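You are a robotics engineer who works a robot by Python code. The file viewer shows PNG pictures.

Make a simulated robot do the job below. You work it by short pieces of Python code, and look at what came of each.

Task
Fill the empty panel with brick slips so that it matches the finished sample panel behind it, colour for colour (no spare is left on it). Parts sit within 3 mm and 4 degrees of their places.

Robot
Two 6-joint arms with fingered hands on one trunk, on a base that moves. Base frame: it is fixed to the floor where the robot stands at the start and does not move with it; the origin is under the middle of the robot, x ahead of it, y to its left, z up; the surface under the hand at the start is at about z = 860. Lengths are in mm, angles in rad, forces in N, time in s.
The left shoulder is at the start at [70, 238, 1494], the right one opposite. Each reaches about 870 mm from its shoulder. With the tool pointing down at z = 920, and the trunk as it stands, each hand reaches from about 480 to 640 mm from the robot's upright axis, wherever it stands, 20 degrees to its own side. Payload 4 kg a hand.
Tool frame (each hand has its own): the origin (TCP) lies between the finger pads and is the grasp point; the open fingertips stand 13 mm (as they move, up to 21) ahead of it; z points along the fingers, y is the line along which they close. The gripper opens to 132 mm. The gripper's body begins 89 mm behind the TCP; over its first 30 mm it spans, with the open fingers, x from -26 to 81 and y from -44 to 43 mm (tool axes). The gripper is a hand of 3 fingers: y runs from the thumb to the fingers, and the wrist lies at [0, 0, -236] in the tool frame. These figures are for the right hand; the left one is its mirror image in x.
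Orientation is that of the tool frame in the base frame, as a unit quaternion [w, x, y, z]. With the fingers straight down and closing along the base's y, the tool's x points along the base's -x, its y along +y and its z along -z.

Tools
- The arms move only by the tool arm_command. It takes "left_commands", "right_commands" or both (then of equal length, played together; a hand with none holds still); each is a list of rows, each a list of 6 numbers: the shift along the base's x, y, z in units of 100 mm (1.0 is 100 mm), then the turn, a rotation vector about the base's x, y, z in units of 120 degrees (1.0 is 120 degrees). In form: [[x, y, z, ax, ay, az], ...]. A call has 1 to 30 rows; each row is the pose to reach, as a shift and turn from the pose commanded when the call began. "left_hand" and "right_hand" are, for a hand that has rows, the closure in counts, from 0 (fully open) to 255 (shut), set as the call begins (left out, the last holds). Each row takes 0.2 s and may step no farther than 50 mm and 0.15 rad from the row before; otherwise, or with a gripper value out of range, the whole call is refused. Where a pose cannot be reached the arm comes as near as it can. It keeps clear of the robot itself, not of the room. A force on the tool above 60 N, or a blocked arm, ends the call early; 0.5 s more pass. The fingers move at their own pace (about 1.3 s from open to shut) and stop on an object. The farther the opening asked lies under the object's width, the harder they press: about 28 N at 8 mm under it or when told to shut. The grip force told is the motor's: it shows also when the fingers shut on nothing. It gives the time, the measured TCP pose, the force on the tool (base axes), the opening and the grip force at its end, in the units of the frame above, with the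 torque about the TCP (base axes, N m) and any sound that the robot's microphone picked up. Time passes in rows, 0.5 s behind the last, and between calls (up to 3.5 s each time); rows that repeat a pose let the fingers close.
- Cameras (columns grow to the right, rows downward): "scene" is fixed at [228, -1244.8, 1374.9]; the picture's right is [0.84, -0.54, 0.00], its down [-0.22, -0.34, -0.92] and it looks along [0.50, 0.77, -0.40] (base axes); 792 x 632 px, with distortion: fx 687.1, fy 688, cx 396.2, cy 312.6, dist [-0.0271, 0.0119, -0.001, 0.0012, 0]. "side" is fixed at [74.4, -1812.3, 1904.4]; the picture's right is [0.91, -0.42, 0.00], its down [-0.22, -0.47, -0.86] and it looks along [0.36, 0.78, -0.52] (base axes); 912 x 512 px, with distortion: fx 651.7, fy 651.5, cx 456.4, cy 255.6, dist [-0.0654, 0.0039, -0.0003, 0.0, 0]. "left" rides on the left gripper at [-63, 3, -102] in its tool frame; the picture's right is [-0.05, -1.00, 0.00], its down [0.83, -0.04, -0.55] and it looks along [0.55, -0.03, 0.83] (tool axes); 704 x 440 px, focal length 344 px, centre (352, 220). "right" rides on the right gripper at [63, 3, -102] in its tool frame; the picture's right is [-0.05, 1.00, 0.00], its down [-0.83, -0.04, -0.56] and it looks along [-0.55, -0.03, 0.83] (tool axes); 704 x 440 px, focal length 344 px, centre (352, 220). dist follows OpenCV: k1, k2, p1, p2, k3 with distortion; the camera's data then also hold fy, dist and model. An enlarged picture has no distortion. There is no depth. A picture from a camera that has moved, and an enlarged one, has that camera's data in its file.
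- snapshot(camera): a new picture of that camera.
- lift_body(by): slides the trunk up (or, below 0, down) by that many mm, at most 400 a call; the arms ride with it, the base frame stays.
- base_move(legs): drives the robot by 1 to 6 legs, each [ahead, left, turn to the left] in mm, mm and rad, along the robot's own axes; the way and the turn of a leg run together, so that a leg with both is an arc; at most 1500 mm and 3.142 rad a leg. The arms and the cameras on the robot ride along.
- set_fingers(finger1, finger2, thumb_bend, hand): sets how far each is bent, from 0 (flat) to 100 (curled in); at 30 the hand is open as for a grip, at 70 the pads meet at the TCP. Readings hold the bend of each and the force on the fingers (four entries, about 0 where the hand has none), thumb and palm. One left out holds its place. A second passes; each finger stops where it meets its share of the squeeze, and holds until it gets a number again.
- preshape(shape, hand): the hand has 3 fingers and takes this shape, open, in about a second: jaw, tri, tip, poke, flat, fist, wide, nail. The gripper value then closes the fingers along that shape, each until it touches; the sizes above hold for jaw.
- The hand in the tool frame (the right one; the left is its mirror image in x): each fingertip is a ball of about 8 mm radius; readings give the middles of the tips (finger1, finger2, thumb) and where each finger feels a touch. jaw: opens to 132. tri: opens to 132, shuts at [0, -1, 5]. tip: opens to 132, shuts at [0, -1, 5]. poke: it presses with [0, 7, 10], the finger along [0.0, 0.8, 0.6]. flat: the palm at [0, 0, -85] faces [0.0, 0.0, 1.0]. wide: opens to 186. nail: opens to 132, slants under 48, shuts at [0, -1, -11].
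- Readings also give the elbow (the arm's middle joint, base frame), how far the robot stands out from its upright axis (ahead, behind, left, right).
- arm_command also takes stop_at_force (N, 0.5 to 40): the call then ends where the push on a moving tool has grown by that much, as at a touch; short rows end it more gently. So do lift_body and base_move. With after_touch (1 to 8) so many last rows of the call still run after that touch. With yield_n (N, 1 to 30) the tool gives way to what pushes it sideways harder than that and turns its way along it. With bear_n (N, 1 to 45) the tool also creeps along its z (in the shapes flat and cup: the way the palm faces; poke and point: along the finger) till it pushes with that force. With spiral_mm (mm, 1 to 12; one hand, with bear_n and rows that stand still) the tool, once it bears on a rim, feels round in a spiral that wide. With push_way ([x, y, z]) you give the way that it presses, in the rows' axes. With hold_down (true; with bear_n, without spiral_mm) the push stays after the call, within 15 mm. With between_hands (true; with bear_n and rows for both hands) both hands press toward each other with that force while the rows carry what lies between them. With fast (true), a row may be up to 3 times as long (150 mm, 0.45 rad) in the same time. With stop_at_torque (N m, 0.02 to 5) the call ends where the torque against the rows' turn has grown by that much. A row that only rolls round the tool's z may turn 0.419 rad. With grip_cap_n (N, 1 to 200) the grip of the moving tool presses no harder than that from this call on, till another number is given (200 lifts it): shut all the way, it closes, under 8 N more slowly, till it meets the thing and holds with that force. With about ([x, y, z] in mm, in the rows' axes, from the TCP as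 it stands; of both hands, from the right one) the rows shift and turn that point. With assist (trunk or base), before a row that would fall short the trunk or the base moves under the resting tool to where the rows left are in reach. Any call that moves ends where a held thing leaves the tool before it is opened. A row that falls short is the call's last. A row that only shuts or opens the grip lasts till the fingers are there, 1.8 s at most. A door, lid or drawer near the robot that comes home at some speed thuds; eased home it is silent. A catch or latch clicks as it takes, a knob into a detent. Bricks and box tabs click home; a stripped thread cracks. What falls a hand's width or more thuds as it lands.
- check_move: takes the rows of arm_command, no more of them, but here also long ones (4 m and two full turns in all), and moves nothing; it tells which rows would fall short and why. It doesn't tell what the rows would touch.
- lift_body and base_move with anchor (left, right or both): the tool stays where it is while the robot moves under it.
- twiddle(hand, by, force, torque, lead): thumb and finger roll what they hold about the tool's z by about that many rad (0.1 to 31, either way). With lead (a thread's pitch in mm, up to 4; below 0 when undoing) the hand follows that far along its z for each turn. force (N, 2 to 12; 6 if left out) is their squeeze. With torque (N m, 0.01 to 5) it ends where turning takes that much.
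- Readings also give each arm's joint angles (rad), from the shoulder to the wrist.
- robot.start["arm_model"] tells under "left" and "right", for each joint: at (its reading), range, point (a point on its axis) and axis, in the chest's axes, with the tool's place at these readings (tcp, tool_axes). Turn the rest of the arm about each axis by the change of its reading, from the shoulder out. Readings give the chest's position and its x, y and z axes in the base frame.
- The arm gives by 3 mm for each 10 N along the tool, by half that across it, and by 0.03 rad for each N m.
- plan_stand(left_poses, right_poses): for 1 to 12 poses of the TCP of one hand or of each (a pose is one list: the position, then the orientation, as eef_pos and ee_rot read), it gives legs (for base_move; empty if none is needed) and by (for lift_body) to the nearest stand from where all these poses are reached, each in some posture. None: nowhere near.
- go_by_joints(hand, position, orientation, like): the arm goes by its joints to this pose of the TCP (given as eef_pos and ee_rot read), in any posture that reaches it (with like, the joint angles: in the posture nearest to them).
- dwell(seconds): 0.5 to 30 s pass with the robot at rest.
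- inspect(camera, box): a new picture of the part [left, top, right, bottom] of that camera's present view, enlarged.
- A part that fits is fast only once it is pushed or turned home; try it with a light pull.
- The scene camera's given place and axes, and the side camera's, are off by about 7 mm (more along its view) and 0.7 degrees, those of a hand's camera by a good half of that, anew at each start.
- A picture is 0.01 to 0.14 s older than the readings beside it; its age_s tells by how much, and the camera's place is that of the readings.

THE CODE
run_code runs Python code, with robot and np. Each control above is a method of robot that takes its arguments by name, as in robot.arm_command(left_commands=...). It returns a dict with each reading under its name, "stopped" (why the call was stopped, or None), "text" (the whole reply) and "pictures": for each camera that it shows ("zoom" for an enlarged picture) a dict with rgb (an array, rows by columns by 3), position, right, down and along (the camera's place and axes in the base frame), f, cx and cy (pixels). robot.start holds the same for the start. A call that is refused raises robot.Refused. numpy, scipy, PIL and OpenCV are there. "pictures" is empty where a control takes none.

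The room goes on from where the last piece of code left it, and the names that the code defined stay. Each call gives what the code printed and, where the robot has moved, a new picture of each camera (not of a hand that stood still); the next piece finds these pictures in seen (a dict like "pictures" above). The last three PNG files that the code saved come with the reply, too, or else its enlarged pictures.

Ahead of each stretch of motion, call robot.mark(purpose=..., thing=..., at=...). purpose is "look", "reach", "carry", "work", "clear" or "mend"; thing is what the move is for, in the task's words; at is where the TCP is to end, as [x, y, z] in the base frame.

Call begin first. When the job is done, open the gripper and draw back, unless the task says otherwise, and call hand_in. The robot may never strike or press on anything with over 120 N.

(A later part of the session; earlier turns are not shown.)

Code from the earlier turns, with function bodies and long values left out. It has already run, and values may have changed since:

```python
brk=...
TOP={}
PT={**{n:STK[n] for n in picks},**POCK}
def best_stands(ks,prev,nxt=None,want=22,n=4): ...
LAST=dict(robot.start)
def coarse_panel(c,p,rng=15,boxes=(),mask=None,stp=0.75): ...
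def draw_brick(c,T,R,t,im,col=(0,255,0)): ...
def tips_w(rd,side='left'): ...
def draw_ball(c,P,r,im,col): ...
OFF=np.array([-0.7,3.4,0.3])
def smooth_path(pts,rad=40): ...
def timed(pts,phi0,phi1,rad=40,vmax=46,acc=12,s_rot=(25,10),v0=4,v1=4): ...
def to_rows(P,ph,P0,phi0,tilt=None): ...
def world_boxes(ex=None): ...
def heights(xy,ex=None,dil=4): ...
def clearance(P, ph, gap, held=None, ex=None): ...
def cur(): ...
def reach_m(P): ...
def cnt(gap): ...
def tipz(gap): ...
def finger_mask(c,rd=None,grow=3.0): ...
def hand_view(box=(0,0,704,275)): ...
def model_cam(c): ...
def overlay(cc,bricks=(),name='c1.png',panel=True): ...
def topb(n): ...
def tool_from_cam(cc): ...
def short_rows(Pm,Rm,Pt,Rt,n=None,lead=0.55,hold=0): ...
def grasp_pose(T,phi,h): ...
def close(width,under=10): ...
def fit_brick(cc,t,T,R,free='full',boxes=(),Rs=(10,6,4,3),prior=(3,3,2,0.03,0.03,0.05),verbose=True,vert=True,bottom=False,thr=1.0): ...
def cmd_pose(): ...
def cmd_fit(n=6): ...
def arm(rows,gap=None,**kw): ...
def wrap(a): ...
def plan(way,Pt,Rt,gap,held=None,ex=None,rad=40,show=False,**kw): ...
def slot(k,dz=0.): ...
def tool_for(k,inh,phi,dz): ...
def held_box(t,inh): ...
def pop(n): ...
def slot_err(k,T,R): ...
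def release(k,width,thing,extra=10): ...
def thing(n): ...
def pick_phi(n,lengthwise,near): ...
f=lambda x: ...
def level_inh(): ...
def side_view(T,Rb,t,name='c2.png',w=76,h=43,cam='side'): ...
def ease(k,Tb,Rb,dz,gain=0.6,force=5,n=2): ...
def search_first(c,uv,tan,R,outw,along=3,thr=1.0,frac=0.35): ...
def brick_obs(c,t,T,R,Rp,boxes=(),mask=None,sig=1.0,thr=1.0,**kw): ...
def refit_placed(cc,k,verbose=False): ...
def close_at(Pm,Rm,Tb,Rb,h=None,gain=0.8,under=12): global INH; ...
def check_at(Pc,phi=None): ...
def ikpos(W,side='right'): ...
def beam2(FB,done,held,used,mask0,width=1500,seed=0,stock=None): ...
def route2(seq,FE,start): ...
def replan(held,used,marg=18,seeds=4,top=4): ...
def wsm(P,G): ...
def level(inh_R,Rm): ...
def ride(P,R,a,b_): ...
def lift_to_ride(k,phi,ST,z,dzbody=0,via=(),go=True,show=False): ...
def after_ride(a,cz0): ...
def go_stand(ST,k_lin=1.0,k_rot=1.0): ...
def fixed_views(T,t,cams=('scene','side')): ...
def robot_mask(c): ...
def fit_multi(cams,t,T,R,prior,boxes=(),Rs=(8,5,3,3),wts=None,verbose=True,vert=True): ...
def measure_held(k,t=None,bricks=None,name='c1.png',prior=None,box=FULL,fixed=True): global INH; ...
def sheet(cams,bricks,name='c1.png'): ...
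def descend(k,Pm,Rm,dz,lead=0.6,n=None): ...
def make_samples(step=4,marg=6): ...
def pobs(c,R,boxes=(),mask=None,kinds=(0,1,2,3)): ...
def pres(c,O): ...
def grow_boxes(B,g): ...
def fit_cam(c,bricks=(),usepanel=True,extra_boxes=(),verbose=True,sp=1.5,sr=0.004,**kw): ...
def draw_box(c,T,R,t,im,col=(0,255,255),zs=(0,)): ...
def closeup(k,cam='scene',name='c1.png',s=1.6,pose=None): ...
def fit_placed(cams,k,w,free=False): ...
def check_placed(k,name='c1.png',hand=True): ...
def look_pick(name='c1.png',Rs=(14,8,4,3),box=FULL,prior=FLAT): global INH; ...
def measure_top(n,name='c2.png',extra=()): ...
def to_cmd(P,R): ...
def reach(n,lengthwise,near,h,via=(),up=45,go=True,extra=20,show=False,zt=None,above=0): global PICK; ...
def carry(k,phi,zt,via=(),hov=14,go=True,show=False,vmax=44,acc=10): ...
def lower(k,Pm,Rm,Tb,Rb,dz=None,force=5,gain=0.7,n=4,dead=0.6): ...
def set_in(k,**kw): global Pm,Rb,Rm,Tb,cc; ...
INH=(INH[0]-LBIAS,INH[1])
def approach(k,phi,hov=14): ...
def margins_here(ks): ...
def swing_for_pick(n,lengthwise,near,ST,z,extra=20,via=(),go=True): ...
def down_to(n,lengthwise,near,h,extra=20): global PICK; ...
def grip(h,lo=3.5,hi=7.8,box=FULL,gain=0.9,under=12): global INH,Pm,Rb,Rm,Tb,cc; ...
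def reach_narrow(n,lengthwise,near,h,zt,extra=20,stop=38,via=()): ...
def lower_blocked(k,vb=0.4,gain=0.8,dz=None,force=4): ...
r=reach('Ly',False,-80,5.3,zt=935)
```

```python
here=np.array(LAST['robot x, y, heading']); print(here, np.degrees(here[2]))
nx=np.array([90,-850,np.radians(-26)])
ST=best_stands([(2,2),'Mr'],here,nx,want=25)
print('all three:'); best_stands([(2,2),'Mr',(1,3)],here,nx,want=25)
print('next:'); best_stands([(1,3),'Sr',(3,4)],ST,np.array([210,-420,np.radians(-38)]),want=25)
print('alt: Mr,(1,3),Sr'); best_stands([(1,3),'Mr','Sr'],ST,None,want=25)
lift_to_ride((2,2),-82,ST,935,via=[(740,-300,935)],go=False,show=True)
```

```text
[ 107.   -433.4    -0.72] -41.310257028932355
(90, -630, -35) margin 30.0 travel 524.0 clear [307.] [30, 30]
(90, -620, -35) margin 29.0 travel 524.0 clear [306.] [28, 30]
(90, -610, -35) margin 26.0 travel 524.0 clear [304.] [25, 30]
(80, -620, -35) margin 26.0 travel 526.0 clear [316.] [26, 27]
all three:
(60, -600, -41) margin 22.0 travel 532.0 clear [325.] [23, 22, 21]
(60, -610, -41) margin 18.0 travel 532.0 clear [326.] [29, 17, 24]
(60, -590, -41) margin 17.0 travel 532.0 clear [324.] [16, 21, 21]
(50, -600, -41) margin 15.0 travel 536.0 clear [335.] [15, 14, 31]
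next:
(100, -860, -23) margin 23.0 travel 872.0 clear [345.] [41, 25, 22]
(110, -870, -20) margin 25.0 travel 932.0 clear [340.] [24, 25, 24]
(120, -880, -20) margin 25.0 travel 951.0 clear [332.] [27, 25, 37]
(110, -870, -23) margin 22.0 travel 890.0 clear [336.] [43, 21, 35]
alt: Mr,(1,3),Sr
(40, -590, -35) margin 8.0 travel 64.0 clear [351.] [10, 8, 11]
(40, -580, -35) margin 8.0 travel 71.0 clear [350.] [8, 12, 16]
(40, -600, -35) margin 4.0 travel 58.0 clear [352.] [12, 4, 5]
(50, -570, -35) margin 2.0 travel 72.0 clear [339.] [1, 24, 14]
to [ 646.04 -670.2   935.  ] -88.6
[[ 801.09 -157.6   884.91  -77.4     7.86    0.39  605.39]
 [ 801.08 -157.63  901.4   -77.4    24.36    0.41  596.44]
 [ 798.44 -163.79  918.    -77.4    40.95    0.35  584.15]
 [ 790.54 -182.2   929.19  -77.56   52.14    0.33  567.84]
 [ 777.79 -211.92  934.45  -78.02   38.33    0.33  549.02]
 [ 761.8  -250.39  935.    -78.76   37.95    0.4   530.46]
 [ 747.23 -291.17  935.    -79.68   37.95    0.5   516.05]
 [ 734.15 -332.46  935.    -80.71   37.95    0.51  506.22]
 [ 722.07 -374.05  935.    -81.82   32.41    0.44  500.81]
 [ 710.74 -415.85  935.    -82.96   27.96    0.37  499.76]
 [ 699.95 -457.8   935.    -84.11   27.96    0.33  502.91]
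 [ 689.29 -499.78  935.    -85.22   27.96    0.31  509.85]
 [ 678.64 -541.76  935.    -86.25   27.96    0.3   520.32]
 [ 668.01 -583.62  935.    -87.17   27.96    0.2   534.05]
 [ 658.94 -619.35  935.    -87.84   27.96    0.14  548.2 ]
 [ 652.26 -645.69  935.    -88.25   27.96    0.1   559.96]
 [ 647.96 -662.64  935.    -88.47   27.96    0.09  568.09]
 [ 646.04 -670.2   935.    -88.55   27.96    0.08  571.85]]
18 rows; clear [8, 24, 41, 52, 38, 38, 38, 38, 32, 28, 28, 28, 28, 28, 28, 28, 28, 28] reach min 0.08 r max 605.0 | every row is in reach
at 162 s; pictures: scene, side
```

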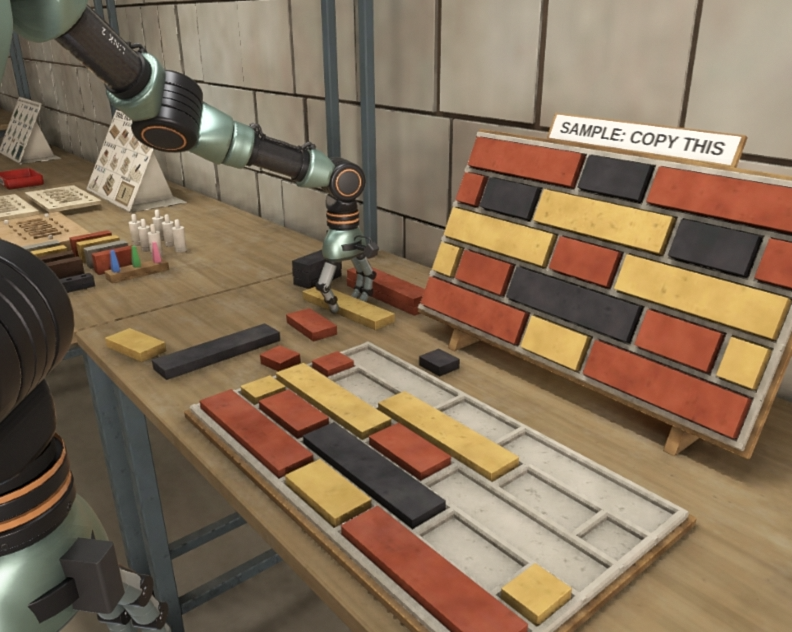

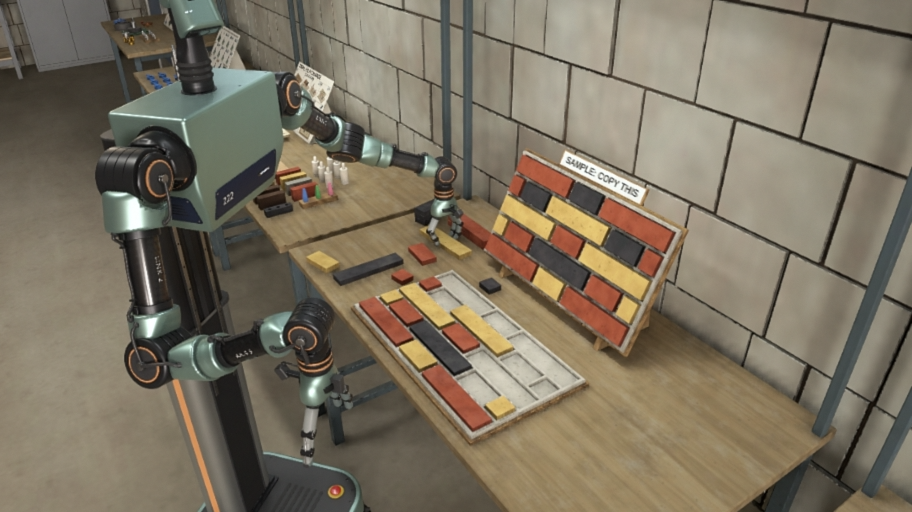

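```python
print('Sr,(3,4)'); best_stands(['Sr',(3,4)],np.array([60,-600,np.radians(-41)]),np.array([210,-420,np.radians(-38)]),want=22)
print('(1,3),Sr'); best_stands([(1,3),'Sr'],np.array([90,-620,np.radians(-35)]),np.array([210,-600,np.radians(-45)]),want=22)
print('(3,4)'); best_stands([(3,4)],np.array([60,-700,np.radians(-35)]),np.array([210,-420,np.radians(-38)]),want=22)
print('(3,4),Mk'); best_stands([(3,4),'Mk'],np.array([60,-700,np.radians(-35)]),np.array([210,-420,np.radians(-38)]),want=22)
print('(3,4),Lr2'); best_stands([(3,4),'Lr2'],np.array([60,-700,np.radians(-35)]),np.array([210,-420,np.radians(-38)]),want=22)
```

```text
Sr,(3,4)
(100, -860, -23) margin 23.0 travel 947.0 clear [345.] [25, 22]
(120, -850, -20) margin 23.0 travel 969.0 clear [328.] [24, 23]
(110, -870, -23) margin 22.0 travel 966.0 clear [336.] [21, 35]
(120, -860, -20) margin 27.0 travel 988.0 clear [329.] [26, 27]
(1,3),Sr
(0, -640, -35) margin 22.0 travel 376.0 clear [398.] [22, 26]
(0, -650, -35) margin 24.0 travel 381.0 clear [399.] [27, 23]
(20, -650, -32) margin 26.0 travel 384.0 clear [383.] [25, 30]
(0, -660, -35) margin 22.0 travel 387.0 clear [400.] [33, 22]
(3,4)
(150, -680, -38) margin 28.0 travel 380.0 clear [250.] [28]
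(160, -670, -38) margin 26.0 travel 380.0 clear [239.] [26]
(140, -690, -38) margin 27.0 travel 380.0 clear [262.] [26]
(170, -660, -38) margin 28.0 travel 381.0 clear [228.] [27]
(3,4),Mk
(200, -530, -38) margin -80.0 travel 352.0 clear [181.] [-75, -80]
(210, -530, -38) margin -80.0 travel 358.0 clear [171.] [-76, -80]
(210, -560, -35) margin -81.0 travel 366.0 clear [179.] [-77, -80]
(190, -530, -38) margin -82.0 travel 347.0 clear [190.] [-75, -81]
(3,4),Lr2
(230, -550, -44) margin -5.0 travel 463.0 clear [146.] [0, -5]
(240, -550, -44) margin -10.0 travel 472.0 clear [136.] [-10, -5]
(230, -540, -44) margin -11.0 travel 460.0 clear [145.] [-11, 0]
(220, -550, -44) margin -13.0 travel 454.0 clear [156.] [-5, -13]
at 162 s; pictures: none, as the robot has not moved
```

```python
ST=np.array([90,-625,np.radians(-35)])
r=lift_to_ride((2,2),-82,ST,935,via=[(740,-300,935)])
if r is not None and r['stopped'] is None:
    r=go_stand(ST); margins_here([(2,2),'Mr'])
    if r['stopped'] is None:
        r=approach((2,2),-82,15)
        cc,Pm,Rm,Tb,Rb=measure_held((2,2))
```

```text
to [ 645.49 -675.17  935.  ] -88.6
18 rows; clear [8, 25, 41, 52, 38, 38, 38, 38, 32, 28, 28, 28, 28, 28, 28, 28, 28, 28] reach min 0.07 r max 605.0 | every row is in reach
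t 165.8 stop None pos [647.4, -676.5, 937.2] phi -88.54 tilt [-0.08 -0.24] F [-0.4, -0.8, -2.9] T [0.02, 0.0, 0.0] gap 44.7 grip 23.6
   reading-cmd [ 1.91 -1.33  2.2 ] [-0.23  0.17  0.01]
[11.4, 10.7, 0.1, 0.0, 22.0, 0.0]
stand 90.2 -620.9 -35.47 stop None
asked [ -17.   -191.6     6.31] got [ -16.8  -187.5     5.84]
t 167.9 stop None pos [654.0, -810.9, 936.5] phi -82.62 tilt [-0.09  0.08] F [-0.5, 1.0, -3.0] T [-0.01, -0.03, 0.01] gap 44.7 grip 24.3
cmd [ 653.79 -809.24  935.67] (rode) [ 650.51 -806.58  935.  ] reading-cmd [ 0.21 -1.66  0.83] [0.08 0.18 0.09]
{'(2, 2)': 30, 'Mr': 26}
approach [ -4.43   2.72 -30.94]
t 169.2 stop None pos [649.0, -806.9, 904.8] phi -82.13 tilt [-0.16 -0.01] F [0.9, 0.2, -2.7] T [0.0, 0.0, -0.02] gap 44.7 grip 23.6
   reading-cmd [-0.36 -0.39  0.06] [-0.01  0.25  0.11]
cam [-0.7  -1.58 -0.63] [-0.19 -0.19 -0.05] n [30, 30, 48, 28] [50, 2, 22, 17, 36, 16] med [0.2, 0.17320508075688773, 0.282842712474619, 1.9798989873223332] sd [0.24 0.07 0.05]
hand cam only [ 8.92 -2.52 15.29] [-1.03  1.48  0.59]
fixed only    [10.44 -3.57 16.79] [-0.79  2.71  2.02]
multi [-0.48  5.58 -0.67] [-1.35 -0.67 -0.42] n [84, 127, 127] med [0.46, 0.27, 0.21] sd [0.04 0.09 0.06] [0.03 0.11 0.04]
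in hand [-0.77 -0.18 -0.81] | OFF THE POCKET (u,v,z) [ 3.33 -2.25 14.61] deg [-0.55  0.05  0.17]
   camera-cmd [ 0.39 -2.77 -0.64] [-0.09  0.16  0.1 ]
at 169 s; pictures: scene, right, left, side, c1.png
```

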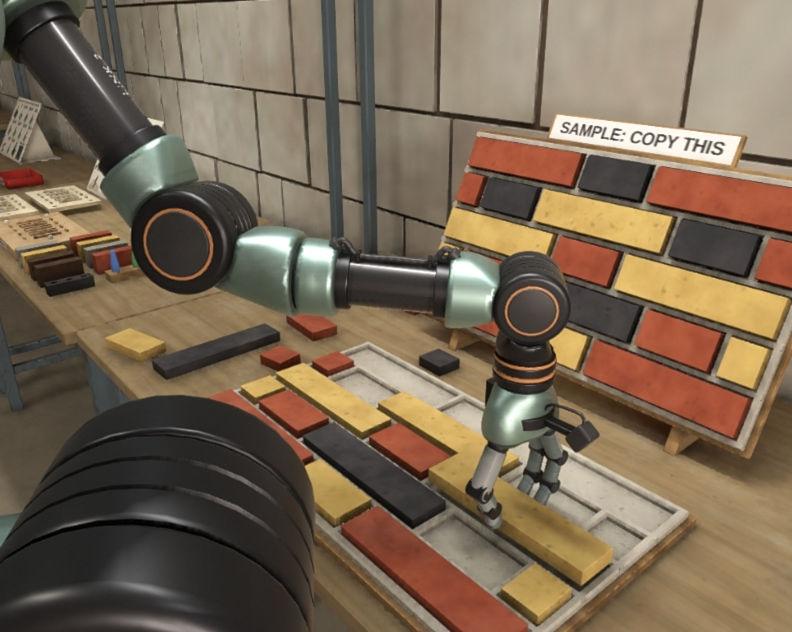

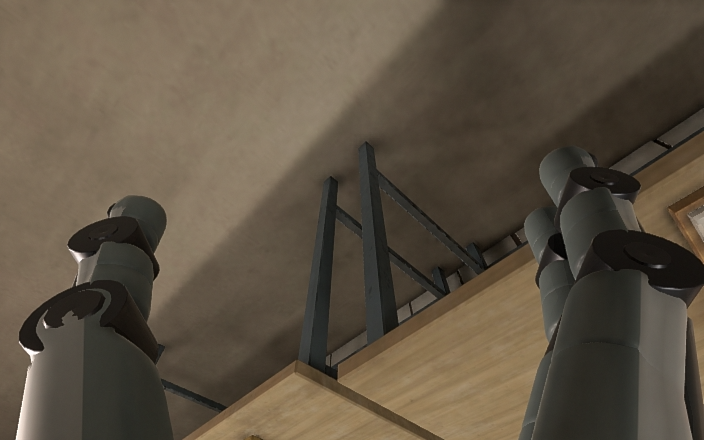

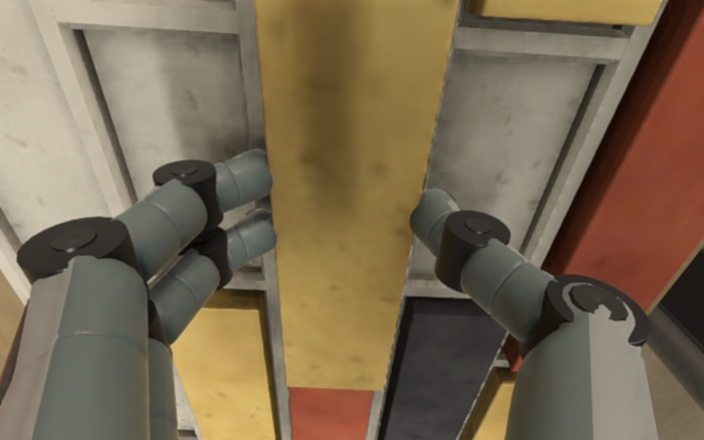

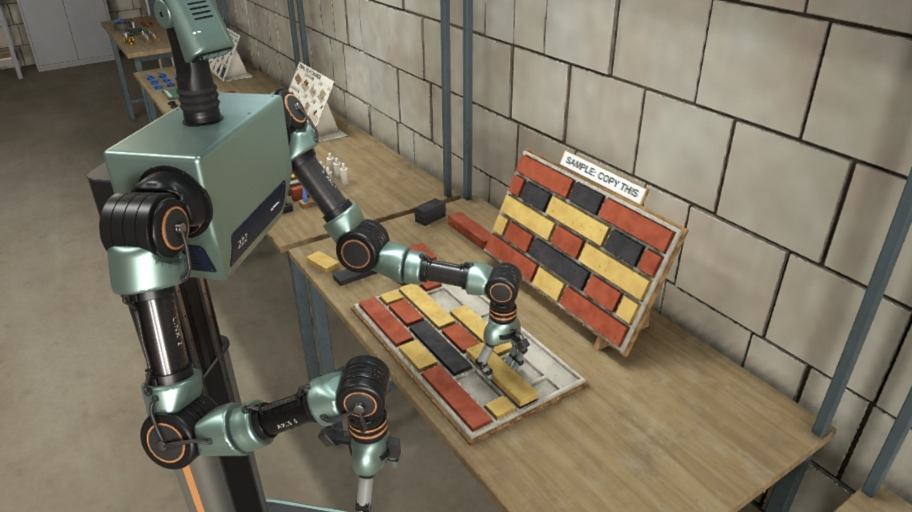

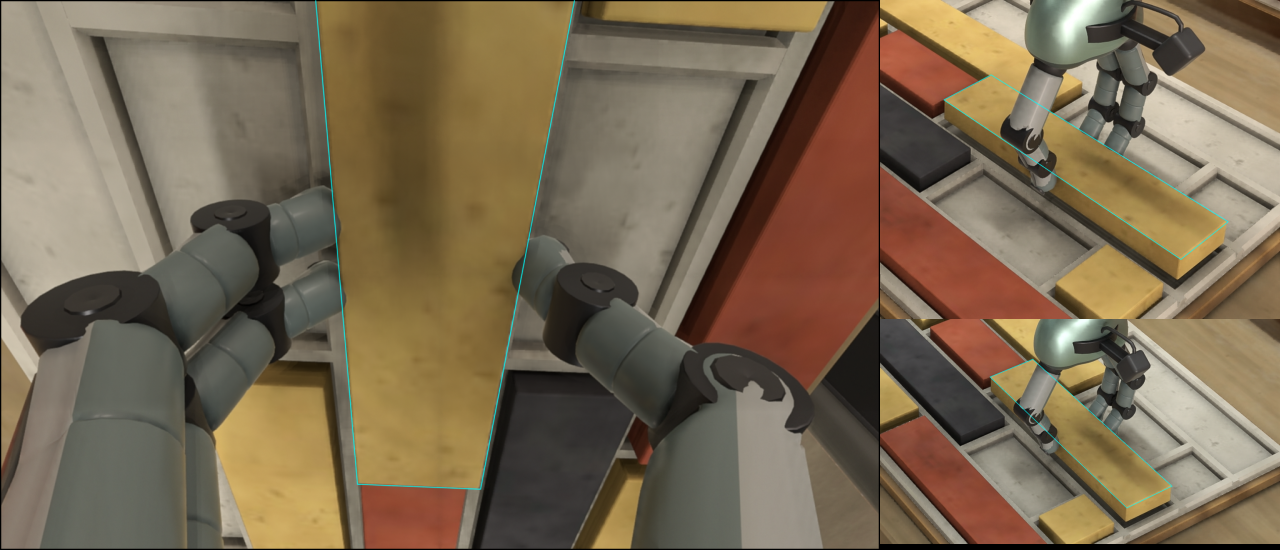

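```python
cc,Pm,Rm,Tb,Rb=measure_held((2,2))
closeup((2,2),'scene','c2.png',1.3,pose=(Tb,Rb))
```

```text
cam [-0.54 -1.55 -0.63] [-0.19 -0.15 -0.03] n [29, 28, 53, 23] [44, 1, 23, 15, 32, 15] med [0.1414213562373095, 0.1414213562373095, 0.22360679774997896, 1.0583005244258363] sd [0.25 0.07 0.05]
hand cam only [ 8.6  -2.46 15.34] [-1.05  1.37  0.58]
fixed only    [ 5.53 -2.44 15.  ] [-0.6   1.02  0.91]
multi [-0.46  5.38 -0.81] [-1.24 -0.67 -0.41] n [85, 140, 124] med [0.63, 0.2, 0.27] sd [0.04 0.08 0.06] [0.03 0.11 0.04]
in hand [-0.67 -0.2  -0.72] | OFF THE POCKET (u,v,z) [ 3.2  -2.19 14.54] deg [-0.55  0.05  0.17]
   camera-cmd [ 0.45 -2.75 -0.63] [-0.09  0.2   0.11]
at 169 s; pictures: c1.png, c2.png
```

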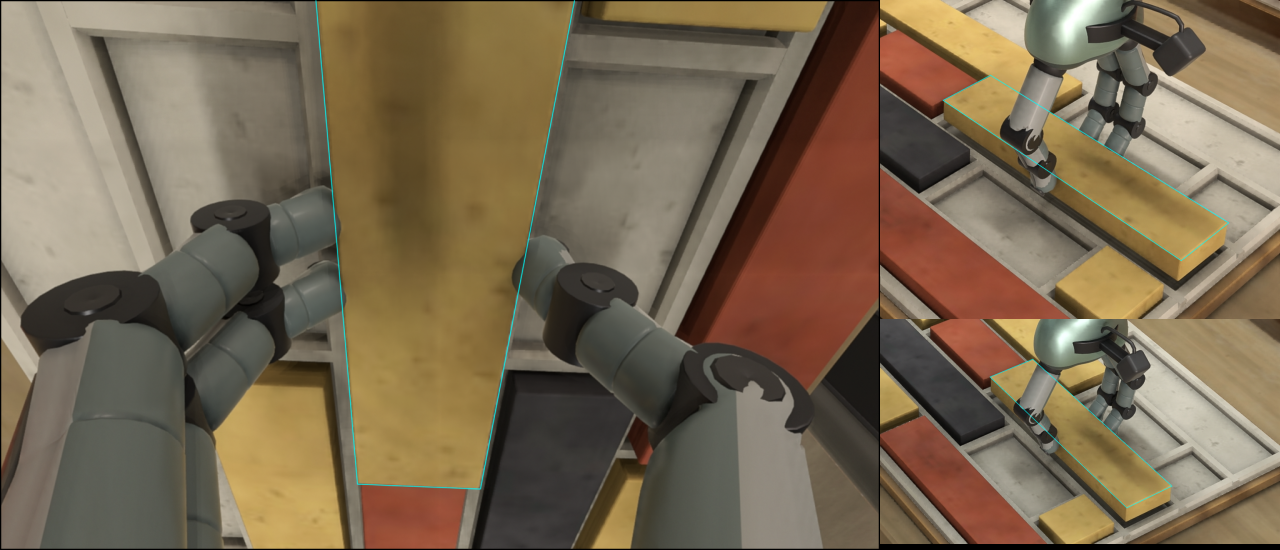

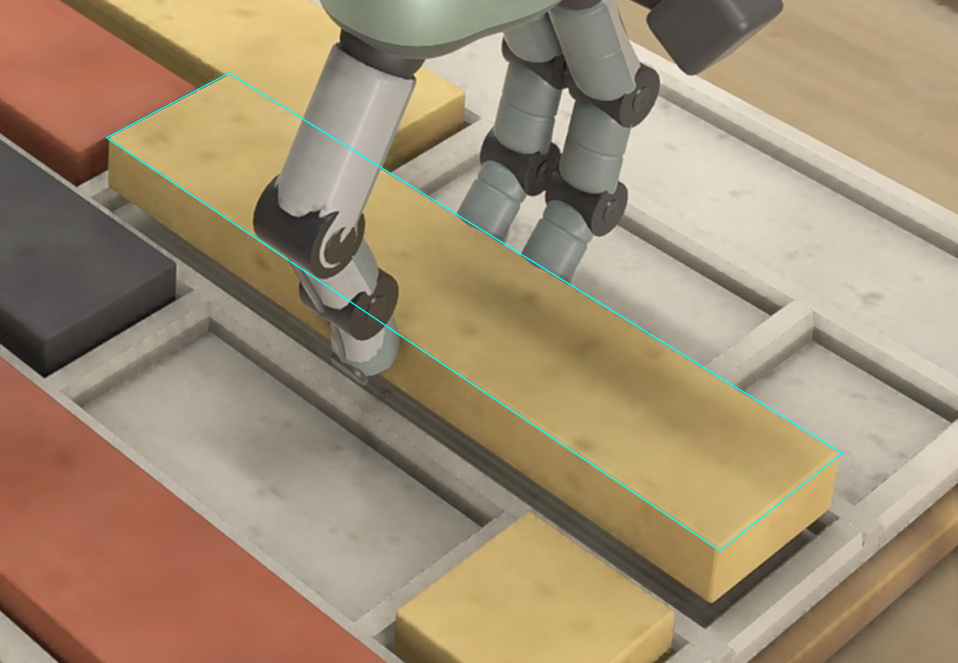

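```python
k=(2,2); F=fixed_views(Tb,'L'); T2,R2=fit_multi(F,'L',Tb,Rb,(2,2,1.5,0.02,0.02,0.03),world_boxes(),Rs=(5,3,3),verbose=False); print('fixed only',*slot_err(k,T2,R2))
Tb=(Tb+T2)/2
ok=set_in(k,n=5,gain=0.85)
```

```text
fixed only [ 1.84 -1.33 13.61] [-0.38 -0.24 -0.1 ]
lower [  1.2    2.33 -11.05] [0. 0. 0.] to dz 3.0
t 171.1 stop None pos [651.7, -804.6, 893.4] phi -82.13 tilt [-0.08 -0.09] F [-0.3, -0.6, -1.7] T [0.0, -0.06, -0.02] gap 45.3 grip 24.1
   reading-cmd [ 1.14 -0.41 -0.28] [-0.08  0.17  0.11]
[12.9, 12.1, 0.0, 0.0, 23.2, 0.1]
cam [-0.59 -0.13 -0.08] [-0.02 -0.31 -0.23] n [30, 27, 49, 28] [34, 12, 12, 28, 30] med [0.2449489742783178, 0.17320508075688773, 0.3872983346207417, 1.3928388277184118] sd [0.22 0.13 0.05]
hand cam only [-2.59 -0.42  2.84] [-0.15 -0.36 -0.04]
fixed only    [-1.07  0.79  2.76] [-0.19 -0.19 -0.13]
multi [ 0.58 -2.36  0.99] [ 0.12  0.15 -0.07] n [91, 149, 130] med [0.25, 0.42, 0.31] sd [0.03 0.08 0.05] [0.04 0.11 0.03]
in hand [ 0.19 -0.13 -1.06] | OFF THE POCKET (u,v,z) [-0.17 -0.17  3.83] deg [-0.28 -0.22 -0.1 ]
   camera-cmd [ 0.86 -2.31 -0.62] [-0.02 -0.13 -0.04]
t 172.3 stop None pos [652.4, -804.8, 892.6] phi -82.13 tilt [-0.08 -0.09] F [0.0, -0.9, 0.0] T [-0.03, -0.02, 0.01] gap 60.8 grip 0.1
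   reading-cmd [ 1.84 -0.61 -1.08] [-0.08  0.17  0.11]
[[-12.3, 39.2, 4.9], [11.1, 39.0, 5.2], [0.0, -39.2, 4.5]] [0.0, 0.1, 0.1, 0.1, 0.0, 0.0]
cam [ 2.35 -0.99 -0.83] [-0.17  0.56  0.15] n [22, 28, 59, 56] [26, 11, 4, 30, 25] med [0.1, 0.2, 0.31622776601683794, 0.7681145747868608] sd [0.2  0.1  0.05]
PLACED (2, 2) flat fit [-0.79 -0.39] 0.08 [(126, 0.35), (123, 0.51), (134, 0.31)] | free fit [-0.23 -0.43 -0.56] [0.27 0.26 0.13]
at 172 s; pictures: scene, left, side, c1.png
```

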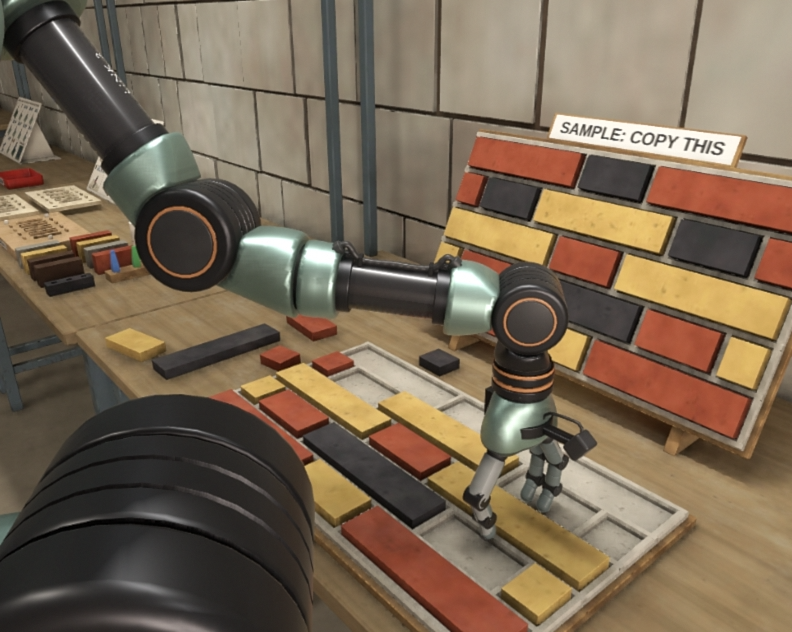

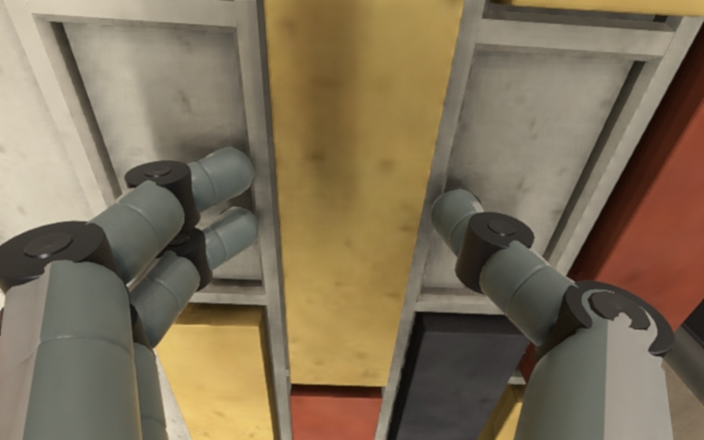

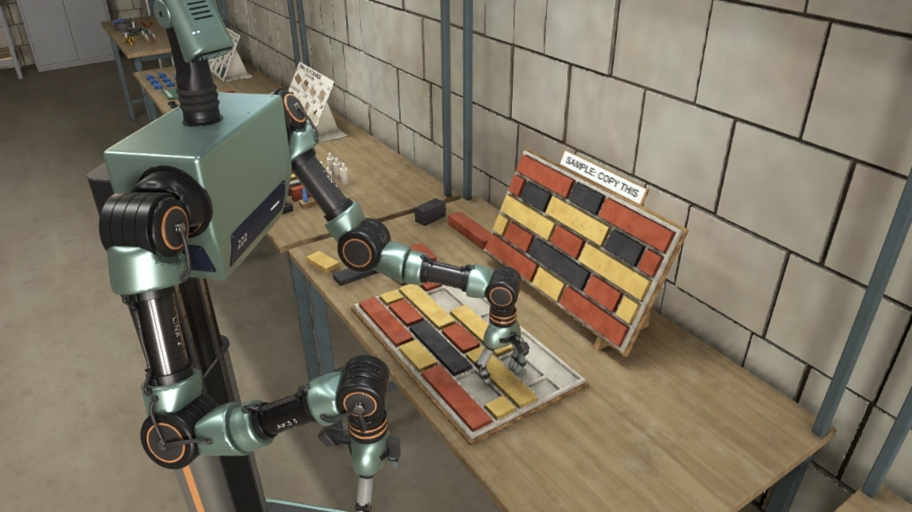

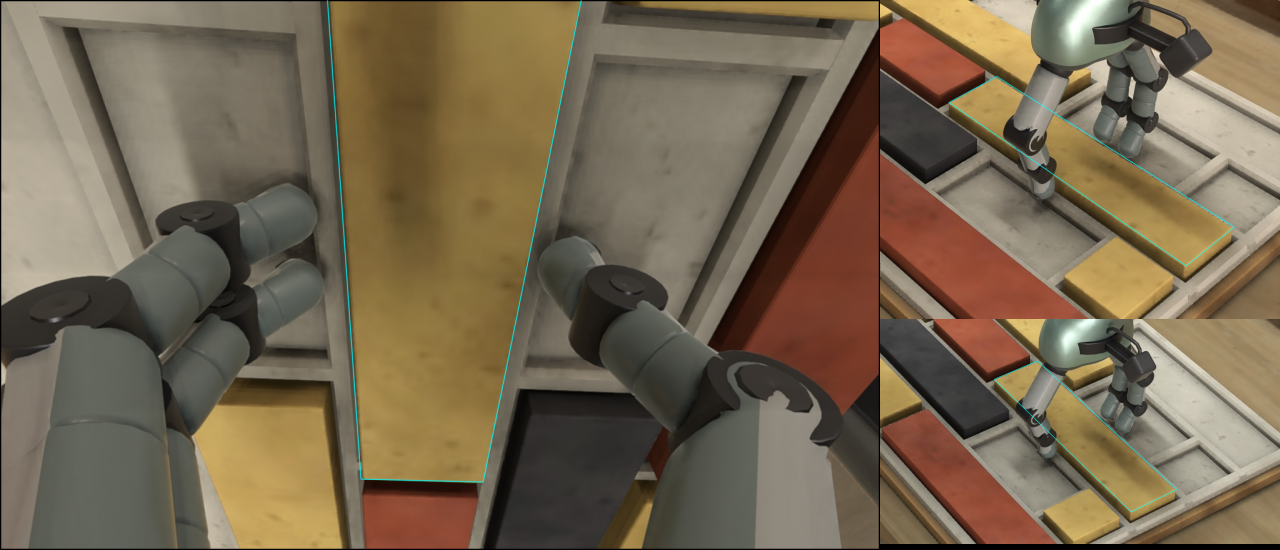

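```python
closeup((2,2),'scene','c1.png',1.3)
T_old=TOP['Mr'].copy(); measure_top('Mr'); print(T_old,TOP['Mr'])
r=reach('Mr',False,-85,3.5,zt=935,go=False)
```

```text
multi [ 0.08  0.   -0.  ] [-0.   -0.   -0.15] n [65, 0] med [0.21, None] sd [0.09 0.17 0.02] [0.01 0.01 0.1 ]
Mr moved by [ 0.  -0.4 -0. ] 3.08
[ 709.05 -199.94  878.08    1.57] [ 709.05 -200.34  878.08    1.62]
to [ 706.17 -197.2   879.88] phi -87.2
19 rows; clear [12, 28, 37, 32, 32, 32, 32, 32, 32, 32, 42, 32, 42, 62, 40, 50, 34, 15, 7] reach min 0.09 r max 605.0 | every row is in reach
at 172 s; pictures: scene, side, c1.png, c2.png
```

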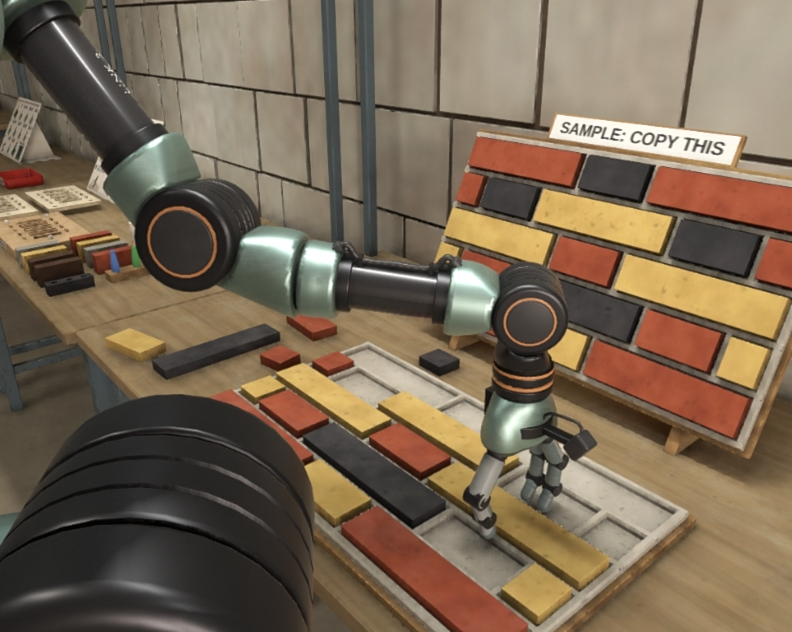

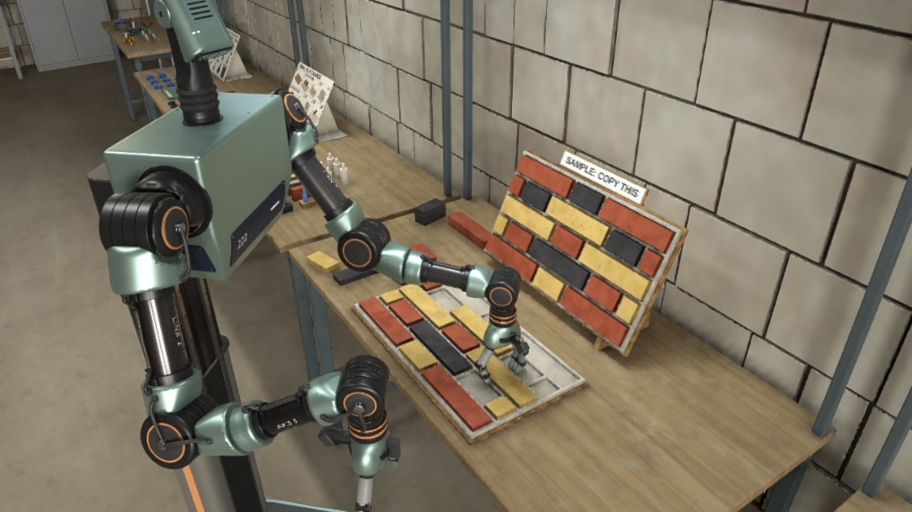

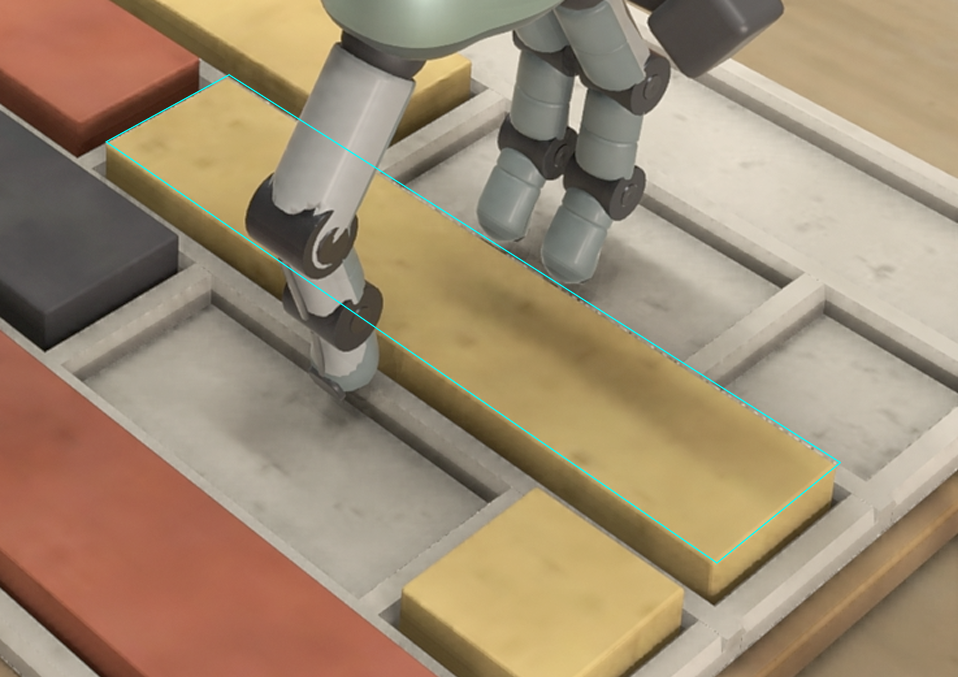

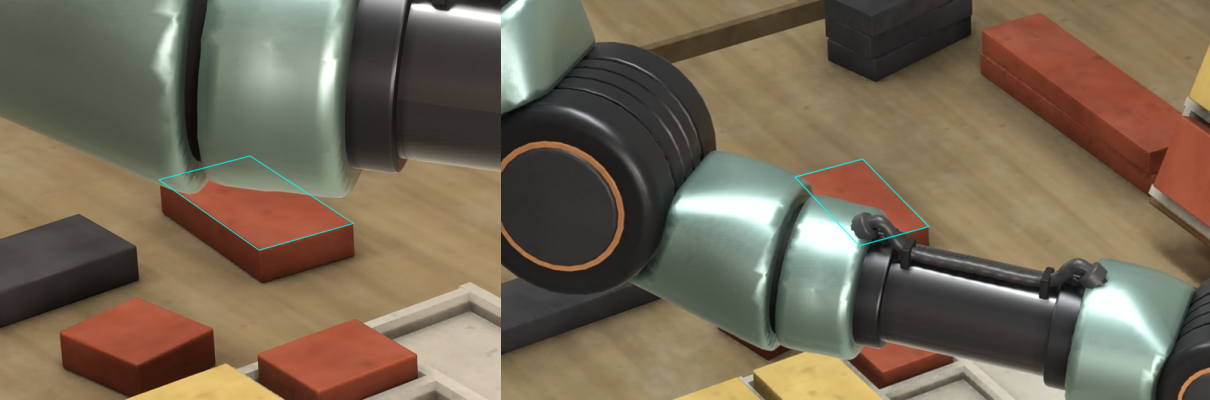

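```python
r=reach('Mr',False,-85,3.5,zt=935)
if r is not None and r['stopped'] is None: cc,Pm,Rm,Tb,Rb=look_pick()
```

```text
to [ 706.17 -197.2   879.88] phi -87.2
19 rows; clear [12, 28, 37, 32, 32, 32, 32, 32, 32, 32, 42, 32, 42, 62, 40, 50, 34, 15, 7] reach min 0.09 r max 605.0 | every row is in reach
t 177.1 stop None pos [706.9, -196.2, 881.0] phi -87.08 tilt [-0.16 -0.  ] F [-0.7, 1.0, 0.0] T [0.03, -0.03, -0.02] gap 69.2 grip 0.1
   reading-cmd [0.73 1.   1.12] [-0.    0.16  0.07]
slip vs model [-2.08  0.8   1.86] n 104 | in tool [ 0.42 -1.62  1.48] yaw -0.46 depth of the pinch 2.8
at 177 s; pictures: scene, left, side, c1.png
```

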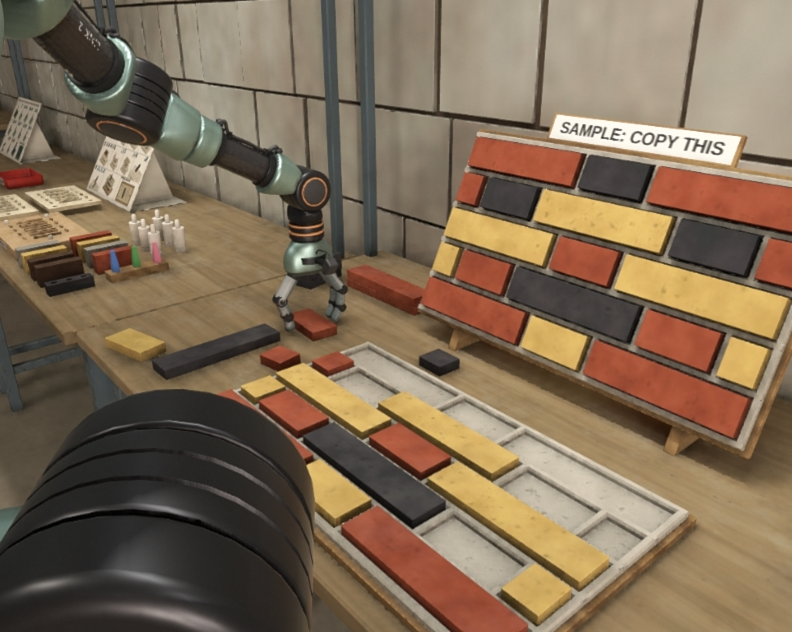

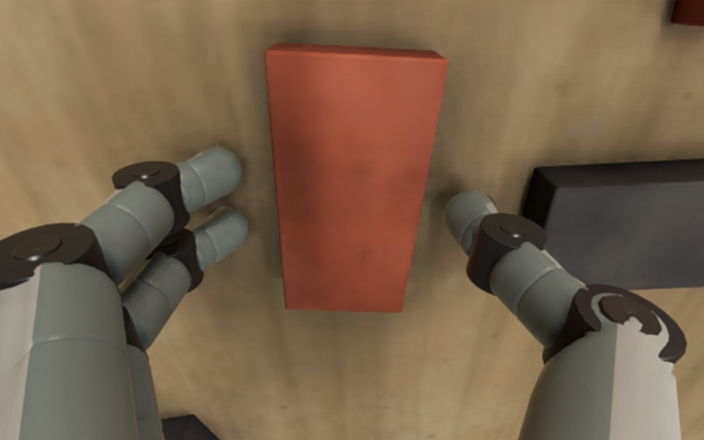

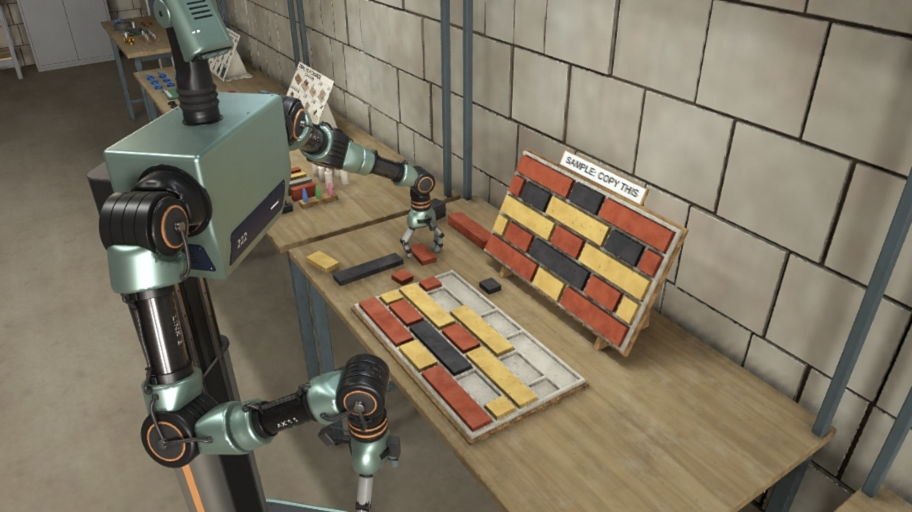

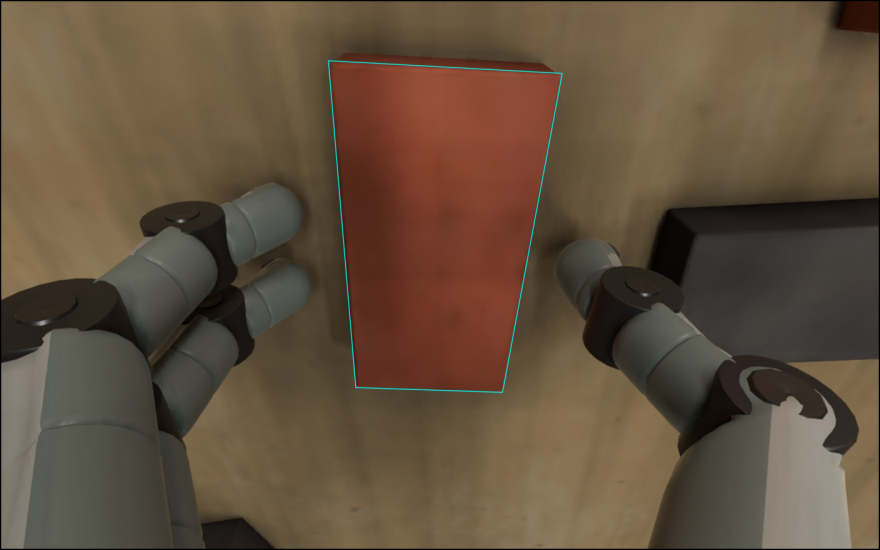

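```python
grip(3.7,lo=2.8)
here=np.array(LAST['robot x, y, heading'])
ST=best_stands([(1,3),'Sr',(3,4)],here,np.array([210,-420,np.radians(-38)]),want=25)
```

```text
close, shift [-1.21  0.32  0.  ] 0.0
t 178.2 stop None pos [707.3, -195.6, 880.4] phi -87.25 tilt [-0.16 -0.  ] F [0.9, 0.4, -0.1] T [0.01, 0.03, 0.01] gap 45.3 grip 26.5
   reading-cmd [2.33 1.29 0.52] [-0.    0.16 -0.09]
[[-12.3, 31.3, 5.4], [12.1, 30.8, 4.8], [0.4, -29.0, 3.9]] [12.2, 12.1, 0.0, 0.0, 24.3, 0.0]
slip vs model [-0.86 -0.09  1.99] n 88 | in tool [-0.43  0.17  0.42] yaw -0.45 depth of the pinch 3.9
(100, -860, -23) margin 23.0 travel 884.0 clear [345.] [41, 25, 22]
(110, -870, -20) margin 25.0 travel 944.0 clear [340.] [24, 25, 24]
(120, -880, -20) margin 25.0 travel 962.0 clear [332.] [27, 25, 37]
(110, -870, -23) margin 22.0 travel 902.0 clear [336.] [43, 21, 35]
at 178 s; pictures: scene, left, side, c2.png
```

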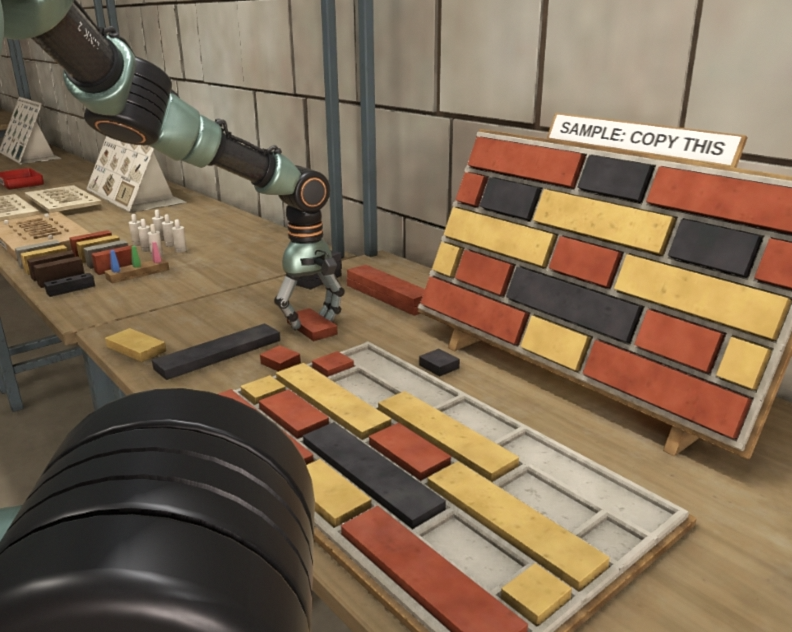

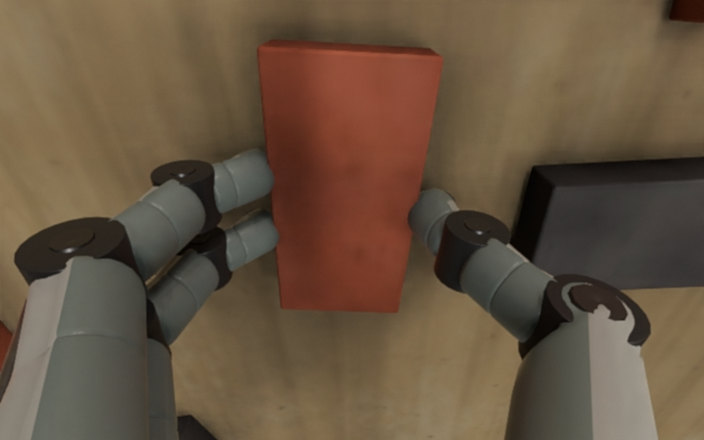

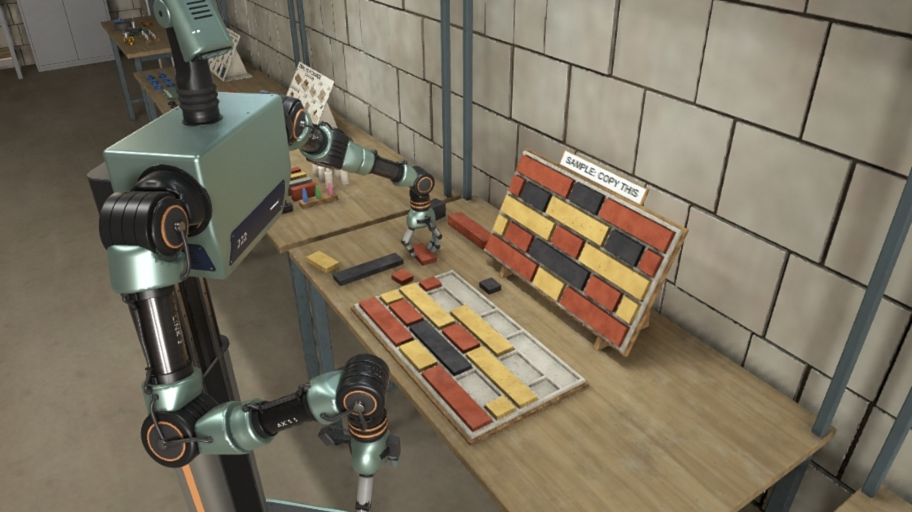

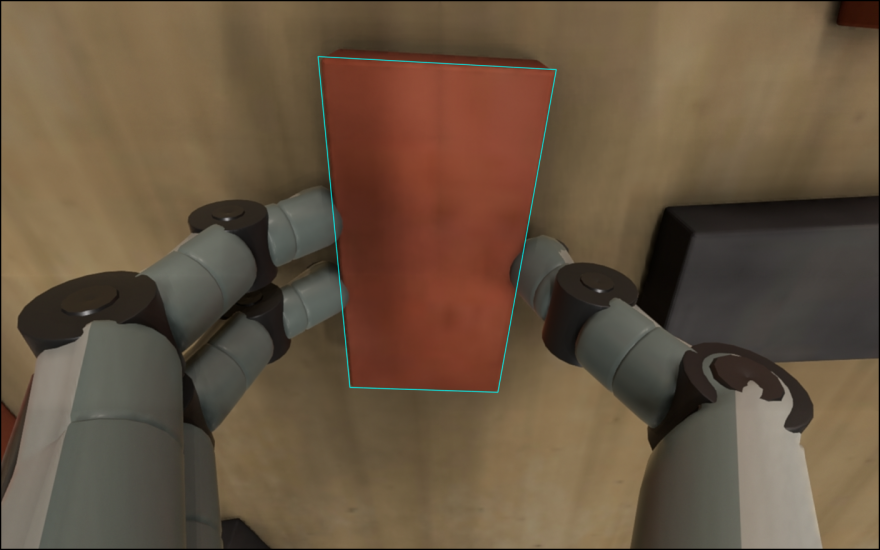

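```python
ST=np.array([105,-867,np.radians(-22.5)])
print({str(k):int(wsm(PT[k]+OFF,ST)[0]) for k in [(1,3),'Sr',(3,4)]})
lift_to_ride((1,3),-82,ST,935,go=False)
r=lift_to_ride((1,3),-82,ST,935)
if r is not None and r['stopped'] is None:
    r=go_stand(ST,k_lin=1.015,k_rot=1.03); margins_here([(1,3),'Sr',(3,4)])
    if r['stopped'] is None:
        r=approach((1,3),-82,8+(5.2-INH[0][2])+5)
        cc,Pm,Rm,Tb,Rb=measure_held((1,3))
```

```text
{'(1, 3)': 43, 'Sr': 23, '(3, 4)': 30}
to [ 574.16 -677.34  935.  ] -95.6
17 rows; clear [8, 24, 39, 49, 55, 36, 26, 26, 26, 26, 26, 26, 26, 26, 26, 26, 26] reach min 0.09 r max 600.0 | every row is in reach
to [ 574.16 -677.34  935.  ] -95.6
17 rows; clear [8, 24, 39, 49, 55, 36, 26, 26, 26, 26, 26, 26, 26, 26, 26, 26, 26] reach min 0.09 r max 600.0 | every row is in reach
t 182.6 stop None pos [574.4, -675.3, 934.5] phi -95.43 tilt [-0.4  0.1] F [-0.3, 0.0, -2.3] T [-0.02, -0.02, -0.01] gap 45.3 grip 24.6
   reading-cmd [ 0.24  2.04 -0.5 ] [0.02 0.28 0.14]
[11.5, 11.7, 0.0, 0.0, 23.0, 0.0]
stand 108.5 -871.2 -22.06 stop None
asked [  15.12 -249.89   13.24] got [  18.4  -250.4    13.29]
t 185.0 stop None pos [592.6, -820.1, 934.4] phi -82.38 tilt [-0.57  0.04] F [0.0, -1.0, -1.6] T [0.01, 0.03, -0.02] gap 45.3 grip 23.8
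cmd [ 591.83 -820.05  935.27] (rode) [ 592.6  -814.93  935.  ] reading-cmd [ 0.77 -0.05 -0.87] [-0.01  0.44 -0.11]
{'(1, 3)': 41, 'Sr': 22, '(3, 4)': 33}
approach [ -4.76   5.22 -26.07]
t 186.4 stop None pos [587.7, -813.5, 908.8] phi -82.87 tilt [-0.5   0.13] F [-0.5, 0.6, -1.7] T [0.03, 0.0, 0.01] gap 45.3 grip 24.4
   reading-cmd [ 0.63  1.34 -0.39] [ 0.08  0.36 -0.15]
cam [-0.4  -0.94 -0.76] [-0.16  0.21 -0.07] n [0, 0, 43, 38] [45, 29, 59, 6, 34, 41] med [None, None, 0.2, 0.36055512754639896] sd [0.23 0.11 0.13]
hand cam only [ 0.71 -1.47 16.84] [-0.86 -0.52 -0.3 ]
fixed only    [-0.75 -0.61 15.07] [-0.11 -0.34 -0.52]
multi [-0.09  0.4  -0.5 ] [ 0.16 -0.12 -0.19] n [60, 47, 70] med [0.19, 0.61, 0.25] sd [0.06 0.08 0.08] [0.07 0.19 0.07]
in hand [ 0.08 -0.33  0.47] | OFF THE POCKET (u,v,z) [ 0.31 -1.51 16.35] deg [-0.73 -0.38 -0.49]
   camera-cmd [ 1.55 -0.56 -2.09] [-0.14  0.7  -0.17]
at 186 s; pictures: scene, right, left, side, c1.png
```

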